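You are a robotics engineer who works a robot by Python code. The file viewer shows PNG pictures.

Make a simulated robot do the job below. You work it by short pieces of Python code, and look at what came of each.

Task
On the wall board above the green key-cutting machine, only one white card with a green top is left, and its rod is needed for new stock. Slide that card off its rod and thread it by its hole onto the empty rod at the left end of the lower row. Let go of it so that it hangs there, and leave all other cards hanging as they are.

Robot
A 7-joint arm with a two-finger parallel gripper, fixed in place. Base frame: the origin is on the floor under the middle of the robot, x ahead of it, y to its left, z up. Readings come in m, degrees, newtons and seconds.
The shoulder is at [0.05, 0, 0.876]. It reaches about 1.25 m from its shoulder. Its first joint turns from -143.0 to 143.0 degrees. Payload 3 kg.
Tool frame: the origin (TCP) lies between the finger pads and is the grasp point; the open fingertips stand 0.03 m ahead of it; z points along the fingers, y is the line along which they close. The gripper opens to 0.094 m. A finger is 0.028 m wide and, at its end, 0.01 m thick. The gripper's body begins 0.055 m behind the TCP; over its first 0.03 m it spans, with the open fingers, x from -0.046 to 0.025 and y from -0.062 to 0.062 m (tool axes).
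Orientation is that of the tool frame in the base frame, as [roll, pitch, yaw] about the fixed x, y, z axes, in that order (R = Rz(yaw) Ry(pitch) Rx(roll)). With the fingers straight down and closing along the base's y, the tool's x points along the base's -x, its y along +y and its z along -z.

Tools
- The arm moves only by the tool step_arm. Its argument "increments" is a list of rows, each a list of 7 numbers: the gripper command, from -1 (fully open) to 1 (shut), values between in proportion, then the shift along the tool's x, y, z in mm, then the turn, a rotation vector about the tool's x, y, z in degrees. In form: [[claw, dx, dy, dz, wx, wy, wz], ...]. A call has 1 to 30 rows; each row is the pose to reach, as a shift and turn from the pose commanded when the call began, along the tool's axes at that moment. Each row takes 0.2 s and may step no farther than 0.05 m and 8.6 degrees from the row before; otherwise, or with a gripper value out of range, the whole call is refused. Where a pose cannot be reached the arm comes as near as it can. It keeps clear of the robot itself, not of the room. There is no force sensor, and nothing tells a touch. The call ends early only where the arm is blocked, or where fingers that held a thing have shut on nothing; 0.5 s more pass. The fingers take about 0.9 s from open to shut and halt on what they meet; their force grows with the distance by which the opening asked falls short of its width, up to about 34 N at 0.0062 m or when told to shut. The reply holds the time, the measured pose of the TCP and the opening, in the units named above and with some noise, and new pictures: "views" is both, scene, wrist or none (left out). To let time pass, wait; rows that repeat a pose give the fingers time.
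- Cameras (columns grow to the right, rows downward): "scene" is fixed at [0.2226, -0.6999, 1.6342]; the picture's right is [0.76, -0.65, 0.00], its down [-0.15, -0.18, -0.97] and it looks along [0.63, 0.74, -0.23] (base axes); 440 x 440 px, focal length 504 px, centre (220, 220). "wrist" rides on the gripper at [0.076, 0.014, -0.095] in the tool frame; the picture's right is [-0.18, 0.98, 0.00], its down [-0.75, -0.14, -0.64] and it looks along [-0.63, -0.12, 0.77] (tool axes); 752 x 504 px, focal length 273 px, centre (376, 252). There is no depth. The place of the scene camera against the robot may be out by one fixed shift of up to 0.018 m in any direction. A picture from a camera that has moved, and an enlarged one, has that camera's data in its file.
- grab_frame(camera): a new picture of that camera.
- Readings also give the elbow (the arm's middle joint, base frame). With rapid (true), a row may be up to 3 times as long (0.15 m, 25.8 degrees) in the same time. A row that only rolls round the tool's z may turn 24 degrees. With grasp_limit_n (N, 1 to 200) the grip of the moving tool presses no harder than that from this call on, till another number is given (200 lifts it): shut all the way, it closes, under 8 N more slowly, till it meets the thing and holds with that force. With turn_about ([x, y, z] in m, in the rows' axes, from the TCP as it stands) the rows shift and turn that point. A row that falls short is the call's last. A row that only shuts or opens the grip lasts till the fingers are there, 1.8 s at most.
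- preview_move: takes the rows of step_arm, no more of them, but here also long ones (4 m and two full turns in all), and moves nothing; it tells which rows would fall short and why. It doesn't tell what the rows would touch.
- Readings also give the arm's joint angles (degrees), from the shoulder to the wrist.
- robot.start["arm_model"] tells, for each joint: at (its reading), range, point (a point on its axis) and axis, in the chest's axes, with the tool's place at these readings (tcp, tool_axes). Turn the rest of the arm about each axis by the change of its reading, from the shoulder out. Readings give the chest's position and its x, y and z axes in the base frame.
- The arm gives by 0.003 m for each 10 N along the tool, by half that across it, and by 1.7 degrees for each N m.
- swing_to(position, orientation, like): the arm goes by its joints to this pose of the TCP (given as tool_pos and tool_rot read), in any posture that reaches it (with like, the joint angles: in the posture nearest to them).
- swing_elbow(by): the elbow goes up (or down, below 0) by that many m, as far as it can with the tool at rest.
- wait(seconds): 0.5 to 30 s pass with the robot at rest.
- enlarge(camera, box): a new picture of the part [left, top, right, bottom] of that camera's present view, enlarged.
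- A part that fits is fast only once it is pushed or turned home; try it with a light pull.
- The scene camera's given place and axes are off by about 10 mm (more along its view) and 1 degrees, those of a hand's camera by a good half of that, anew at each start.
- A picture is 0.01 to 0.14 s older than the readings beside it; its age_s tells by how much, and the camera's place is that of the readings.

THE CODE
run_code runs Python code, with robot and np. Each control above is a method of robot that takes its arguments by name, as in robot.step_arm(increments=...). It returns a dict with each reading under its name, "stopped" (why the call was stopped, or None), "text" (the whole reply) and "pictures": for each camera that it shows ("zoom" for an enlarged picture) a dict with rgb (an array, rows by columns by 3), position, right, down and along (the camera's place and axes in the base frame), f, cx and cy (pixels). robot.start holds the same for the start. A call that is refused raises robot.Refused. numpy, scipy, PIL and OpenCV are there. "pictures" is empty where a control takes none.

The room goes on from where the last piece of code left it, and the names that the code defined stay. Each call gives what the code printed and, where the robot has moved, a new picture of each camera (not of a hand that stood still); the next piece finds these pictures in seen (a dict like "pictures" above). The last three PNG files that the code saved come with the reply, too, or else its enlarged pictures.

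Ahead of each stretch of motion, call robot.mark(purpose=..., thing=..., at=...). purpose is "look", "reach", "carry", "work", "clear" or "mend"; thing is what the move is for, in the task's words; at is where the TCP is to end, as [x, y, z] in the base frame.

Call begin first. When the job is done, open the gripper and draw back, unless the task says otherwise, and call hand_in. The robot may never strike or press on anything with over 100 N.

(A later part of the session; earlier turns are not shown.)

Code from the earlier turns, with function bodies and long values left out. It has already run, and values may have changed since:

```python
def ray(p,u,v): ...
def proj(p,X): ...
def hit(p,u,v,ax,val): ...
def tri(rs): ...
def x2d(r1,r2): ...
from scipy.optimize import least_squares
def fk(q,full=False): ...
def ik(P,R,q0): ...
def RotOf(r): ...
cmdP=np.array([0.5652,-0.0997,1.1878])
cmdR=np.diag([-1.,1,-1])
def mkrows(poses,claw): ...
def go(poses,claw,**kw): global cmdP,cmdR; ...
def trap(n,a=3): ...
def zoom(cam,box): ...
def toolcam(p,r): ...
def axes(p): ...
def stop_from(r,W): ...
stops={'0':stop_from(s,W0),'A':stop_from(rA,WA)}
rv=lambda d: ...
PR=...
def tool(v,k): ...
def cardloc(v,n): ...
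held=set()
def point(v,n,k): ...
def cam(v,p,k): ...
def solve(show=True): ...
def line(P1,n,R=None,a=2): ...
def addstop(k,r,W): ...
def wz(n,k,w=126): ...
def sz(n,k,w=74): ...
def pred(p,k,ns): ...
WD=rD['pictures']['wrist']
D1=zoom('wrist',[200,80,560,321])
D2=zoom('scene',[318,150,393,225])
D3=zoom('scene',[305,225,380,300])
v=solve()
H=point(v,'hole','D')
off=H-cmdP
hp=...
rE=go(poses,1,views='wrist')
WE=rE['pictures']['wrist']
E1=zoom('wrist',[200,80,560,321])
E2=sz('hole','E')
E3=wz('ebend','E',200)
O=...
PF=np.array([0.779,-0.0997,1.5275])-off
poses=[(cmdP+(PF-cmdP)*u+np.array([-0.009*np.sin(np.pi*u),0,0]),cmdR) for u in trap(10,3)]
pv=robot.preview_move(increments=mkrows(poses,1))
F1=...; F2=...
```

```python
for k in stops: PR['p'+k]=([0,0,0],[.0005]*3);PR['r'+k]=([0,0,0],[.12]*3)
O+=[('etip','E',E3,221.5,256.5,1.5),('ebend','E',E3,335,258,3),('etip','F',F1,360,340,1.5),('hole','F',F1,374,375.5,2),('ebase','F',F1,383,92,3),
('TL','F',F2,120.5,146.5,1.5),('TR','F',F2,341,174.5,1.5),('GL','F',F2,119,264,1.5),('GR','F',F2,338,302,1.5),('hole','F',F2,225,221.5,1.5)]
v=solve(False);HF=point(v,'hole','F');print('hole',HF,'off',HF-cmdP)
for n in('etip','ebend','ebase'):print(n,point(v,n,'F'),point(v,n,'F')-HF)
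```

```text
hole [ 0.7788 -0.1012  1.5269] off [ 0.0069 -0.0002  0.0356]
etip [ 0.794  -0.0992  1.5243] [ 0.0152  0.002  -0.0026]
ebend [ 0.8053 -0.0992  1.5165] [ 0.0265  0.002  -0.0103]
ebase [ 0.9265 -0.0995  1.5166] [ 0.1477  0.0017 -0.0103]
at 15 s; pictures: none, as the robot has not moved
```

```python
off2=np.array([0.0069,0,0.0358]);yc=cmdP[1]+0.0016
hp=[(0.783,1.5267),(0.787,1.5263),(0.791,1.5255),(0.7945,1.5239),(0.798,1.5216),(0.802,1.5190),(0.806,1.5171),(0.812,1.5165),(0.821,1.5165),(0.831,1.5165),(0.840,1.5163),(0.846,1.5155),(0.848,1.5143)]
poses=[(np.array([x,yc,z])-off2,cmdR) for x,z in hp]
pv=robot.preview_move(increments=mkrows(poses,1));print(pv['text'])
if 'every row is in reach' in pv['text']:
    robot.mark(purpose='carry',thing='white card with a green top, threaded onto the empty rod',at=poses[-1][0].tolist())
    rG=go(poses,1,views='wrist')
    WG=rG['pictures']['wrist'];addstop('G',rG,WG);held.add('G')
    H1=zoom('wrist',[230,90,510,278]);pred(H1,'G',['TL','TR','hole','etip','ebend','ebase'])
    H2=zoom('scene',[245,140,320,215]);pred(H2,'G',['TL','TR','GL','GR','hole','etip'])
```

```text
every row is in reach
time_s: 18.2
tool_pos: [0.8394, -0.0985, 1.4782]
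tool_rot: [-16.4, -89.9, -163.7]
finger_gap: 0.0896
joint angles: [-7.7, 5.1, 13.0, 18.2, 62.2, -0.1, 92.9]
elbow: [0.331, -0.1015, 1.4774]
joints allow a turn about the tool's z of: [140.0, -360.0]
chest position: [0.0011, -0.0011, 0.9616]
chest axes: [[1.0, 0.0, -0.0001], [0.0, 1.0, 0.0], [0.0001, 0.0, 1.0]] 
stopped None cmd [ 0.8411 -0.0994  1.4785]
cam-derived [ 0.8409 -0.098   1.4793] [ 0.1453 -0.1349  0.1799] read [0.8394, -0.0985, 1.4782] [ 0.0282 -0.096  -0.1   ]
TL [ 28.2 159. ]; TR [711.3  20.8]; hole [377.2 218.2]; etip [359.3 385.7]; ebend [379.7 381. ]; ebase [384.6  67.8]; 
TL [ 92.9 138.3]; TR [311.7 165.9]; GL [ 90.6 248.5]; GR [307.4 284.6]; hole [196.5 208.6]; etip [ 68.5 193.2];
at 18 s; pictures: scene, wrist, 050_zoom.png, 051_zoom.png
```

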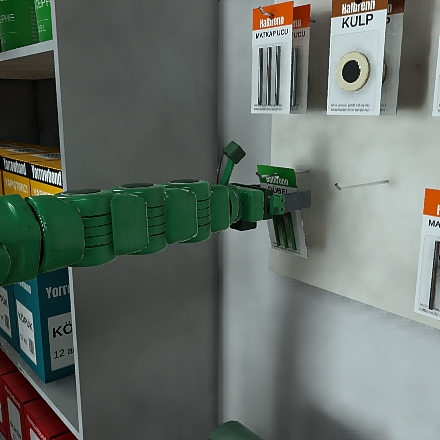

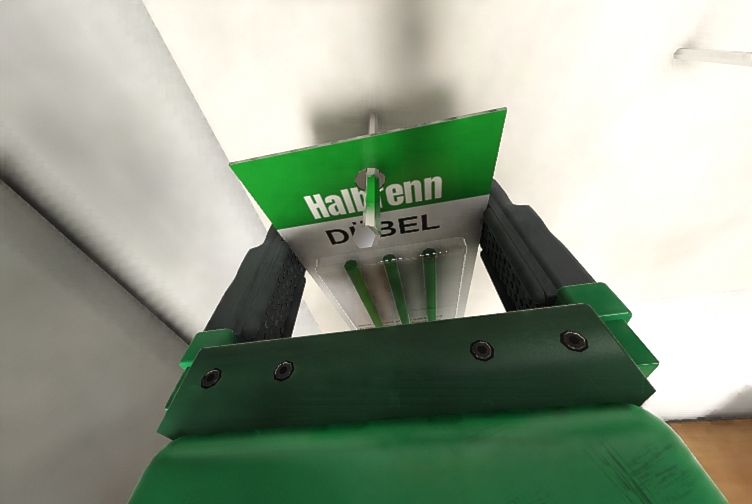

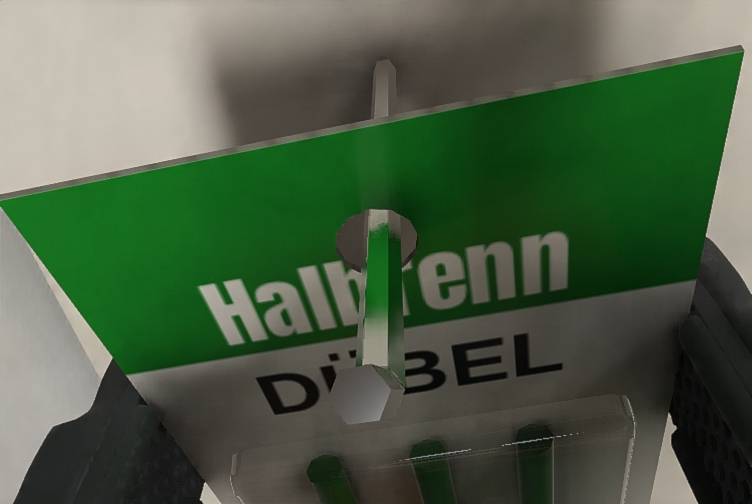

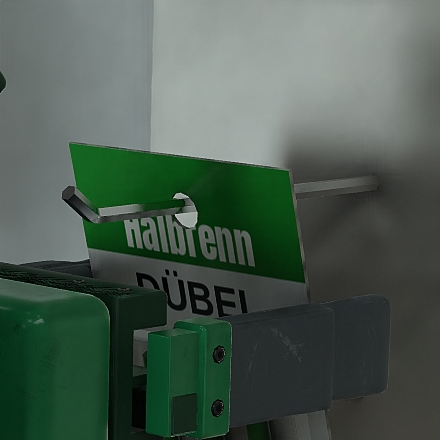

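```python
H3=zoom('scene',[235,150,355,270])
for k in stops: PR['p'+k]=([0,0,0],[.0005]*3);PR['r'+k]=([0,0,0],[.12]*3)
O+=[('etip','G',H1,360,395,2),('ebase','G',H1,385,66,2.5)]
v=solve(False)
oo=[('TR',H1,743,50),('GL',H1,129,375),('GR',H1,698,279),('hole',H1,376,241),('TL',H2,68.5,142),('TR',H2,289,170),('GL',H2,87,247),('GR',H2,304,284),('hole',H2,185,210),('TL',WG,230,164)]
def fitcard(oo,k,x0):
    f=lambda x:np.concatenate([proj(cam(v,p,k),x[:3]+rv(x[3:])@cardloc(v,n))-[a,b] for n,p,a,b in oo])
    r=least_squares(f,x0,x_scale=[.001]*3+[1]*3);return r.x,np.abs(r.fun).max()
x,e=fitcard(oo,'G',[.84,-.1,1.514,0,0,0]);print(x,e,tool(v,'G')[0],point(v,'ebend','G'))
print('bottom',x[:3]+rv(x[3:])@cardloc(v,'BR'))
```

```text
[  0.8415  -0.0984   1.5148   0.0619 -13.6951   0.1231] 2.219348421817756 [ 0.8405 -0.0983  1.4789] [ 0.805  -0.0994  1.5165]
bottom [ 0.8777 -0.1432  1.3666]
at 18 s; pictures: 053_zoom.png
```

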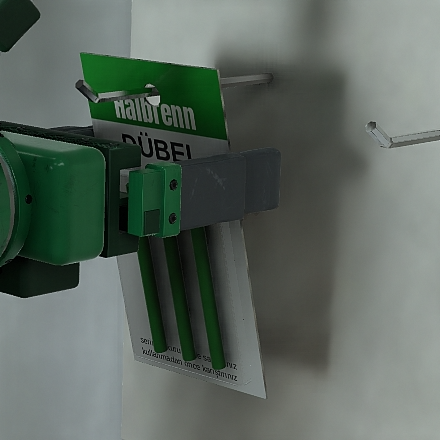

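```python
robot.mark(purpose='clear',thing='white card with a green top',at=cmdP.tolist())
rH=go([(cmdP,cmdR)],-1,views='wrist')
I1=zoom('wrist',[200,80,560,321]);I2=zoom('scene',[235,150,355,270])
```

```text
time_s: 18.9
tool_pos: [0.8395, -0.0985, 1.478]
tool_rot: [-15.4, -89.9, -164.4]
finger_gap: 0.0943
joint angles: [-7.8, 5.1, 13.0, 18.2, 62.1, -0.1, 92.8]
elbow: [0.331, -0.1015, 1.4774]
joints allow a turn about the tool's z of: [140.0, -360.0]
chest position: [0.0011, -0.0011, 0.9616]
chest axes: [[1.0, 0.0, -0.0001], [0.0, 1.0, 0.0], [0.0001, 0.0, 1.0]] 
stopped None cmd [ 0.8411 -0.0994  1.4785]
at 19 s; pictures: scene, wrist, 055_zoom.png, 056_zoom.png
```

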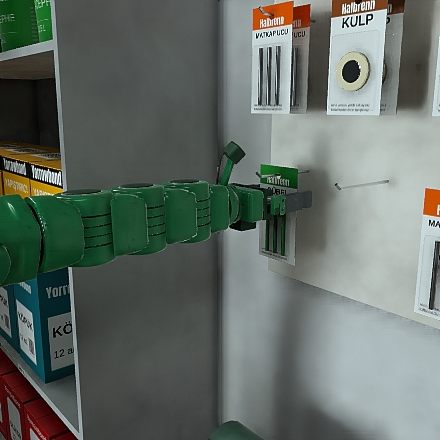

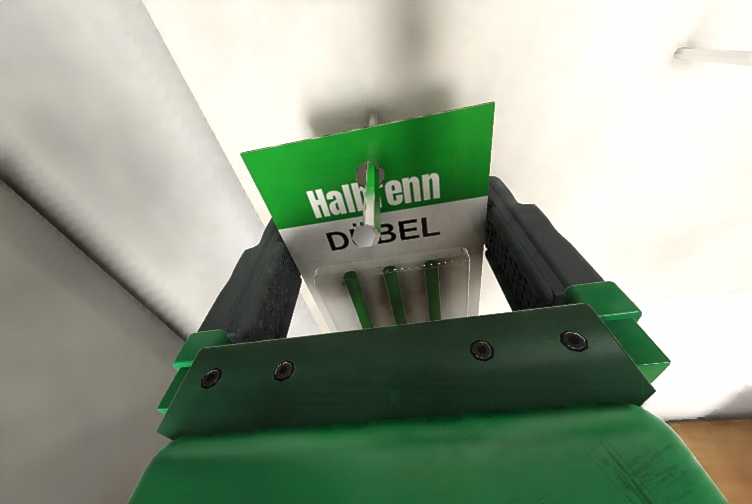

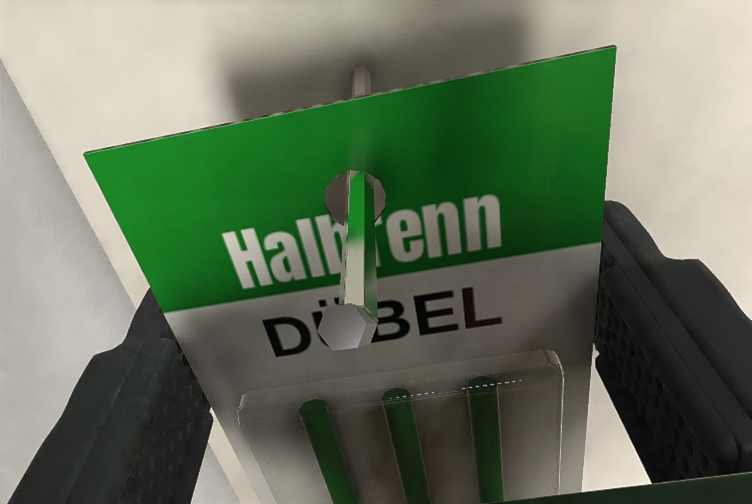

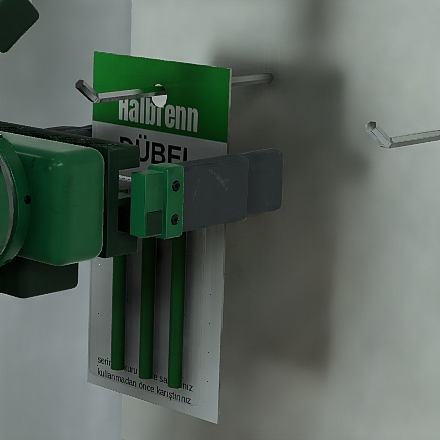

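```python
poses=[(cmdP-np.array([d,0,0]),cmdR) for d in (0.004,0.011,0.019,0.028,0.041,0.060,0.082,0.102,0.115,0.120)]
pv=robot.preview_move(increments=mkrows(poses,-1));print(pv['text'])
if 'every row is in reach' in pv['text']:
    robot.mark(purpose='clear',thing='white card with a green top',at=poses[-1][0].tolist())
    rJ=go(poses,-1)
    J1=zoom('wrist',[240,40,520,228]);J2=zoom('scene',[235,150,355,270]);J3=zoom('scene',[220,0,440,220])
```

```text
every row is in reach
time_s: 21.6
tool_pos: [0.7212, -0.1002, 1.4777]
tool_rot: [-4.5, -89.8, -175.5]
finger_gap: 0.0943
joint angles: [-11.2, -1.6, 21.0, 23.7, 52.2, -4.8, 85.8]
elbow: [0.2199, -0.1562, 1.4734]
joints allow a turn about the tool's z of: [120.0, -360.0]
chest position: [0.001, -0.0011, 0.9616]
chest axes: [[1.0, 0.0, 0.0], [0.0, 1.0, 0.0], [0.0, 0.0, 1.0]] 
stopped None cmd [ 0.7211 -0.0994  1.4785]
at 22 s; pictures: scene, wrist, 060_zoom.png, 061_zoom.png, 062_zoom.png
```

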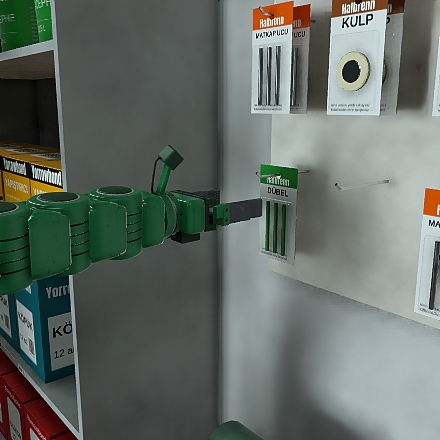

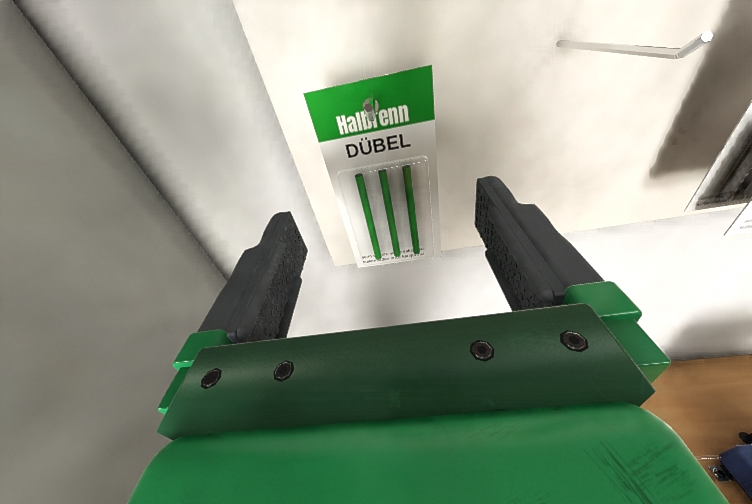

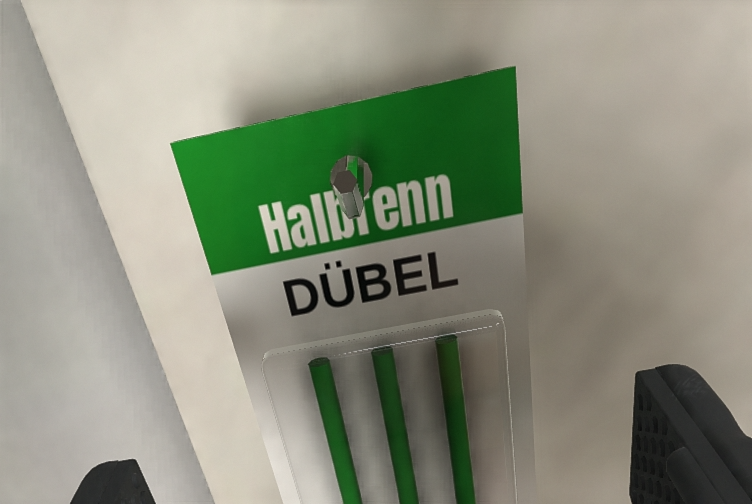

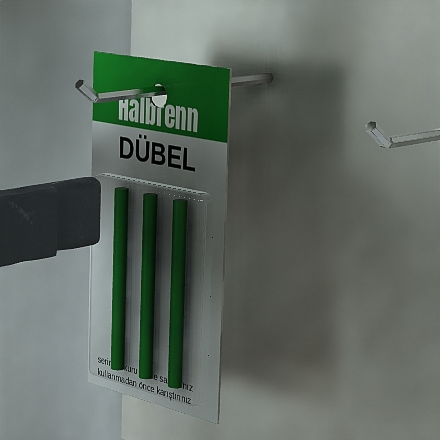

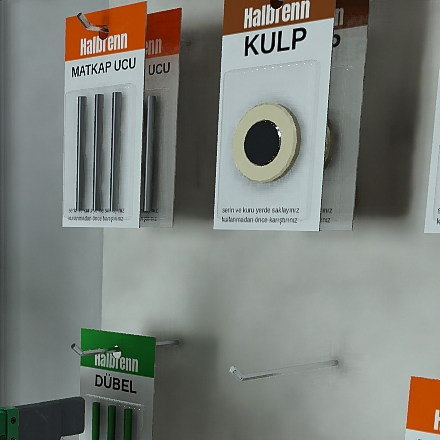

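Request:
hand_in()

```text
Handed in.
```

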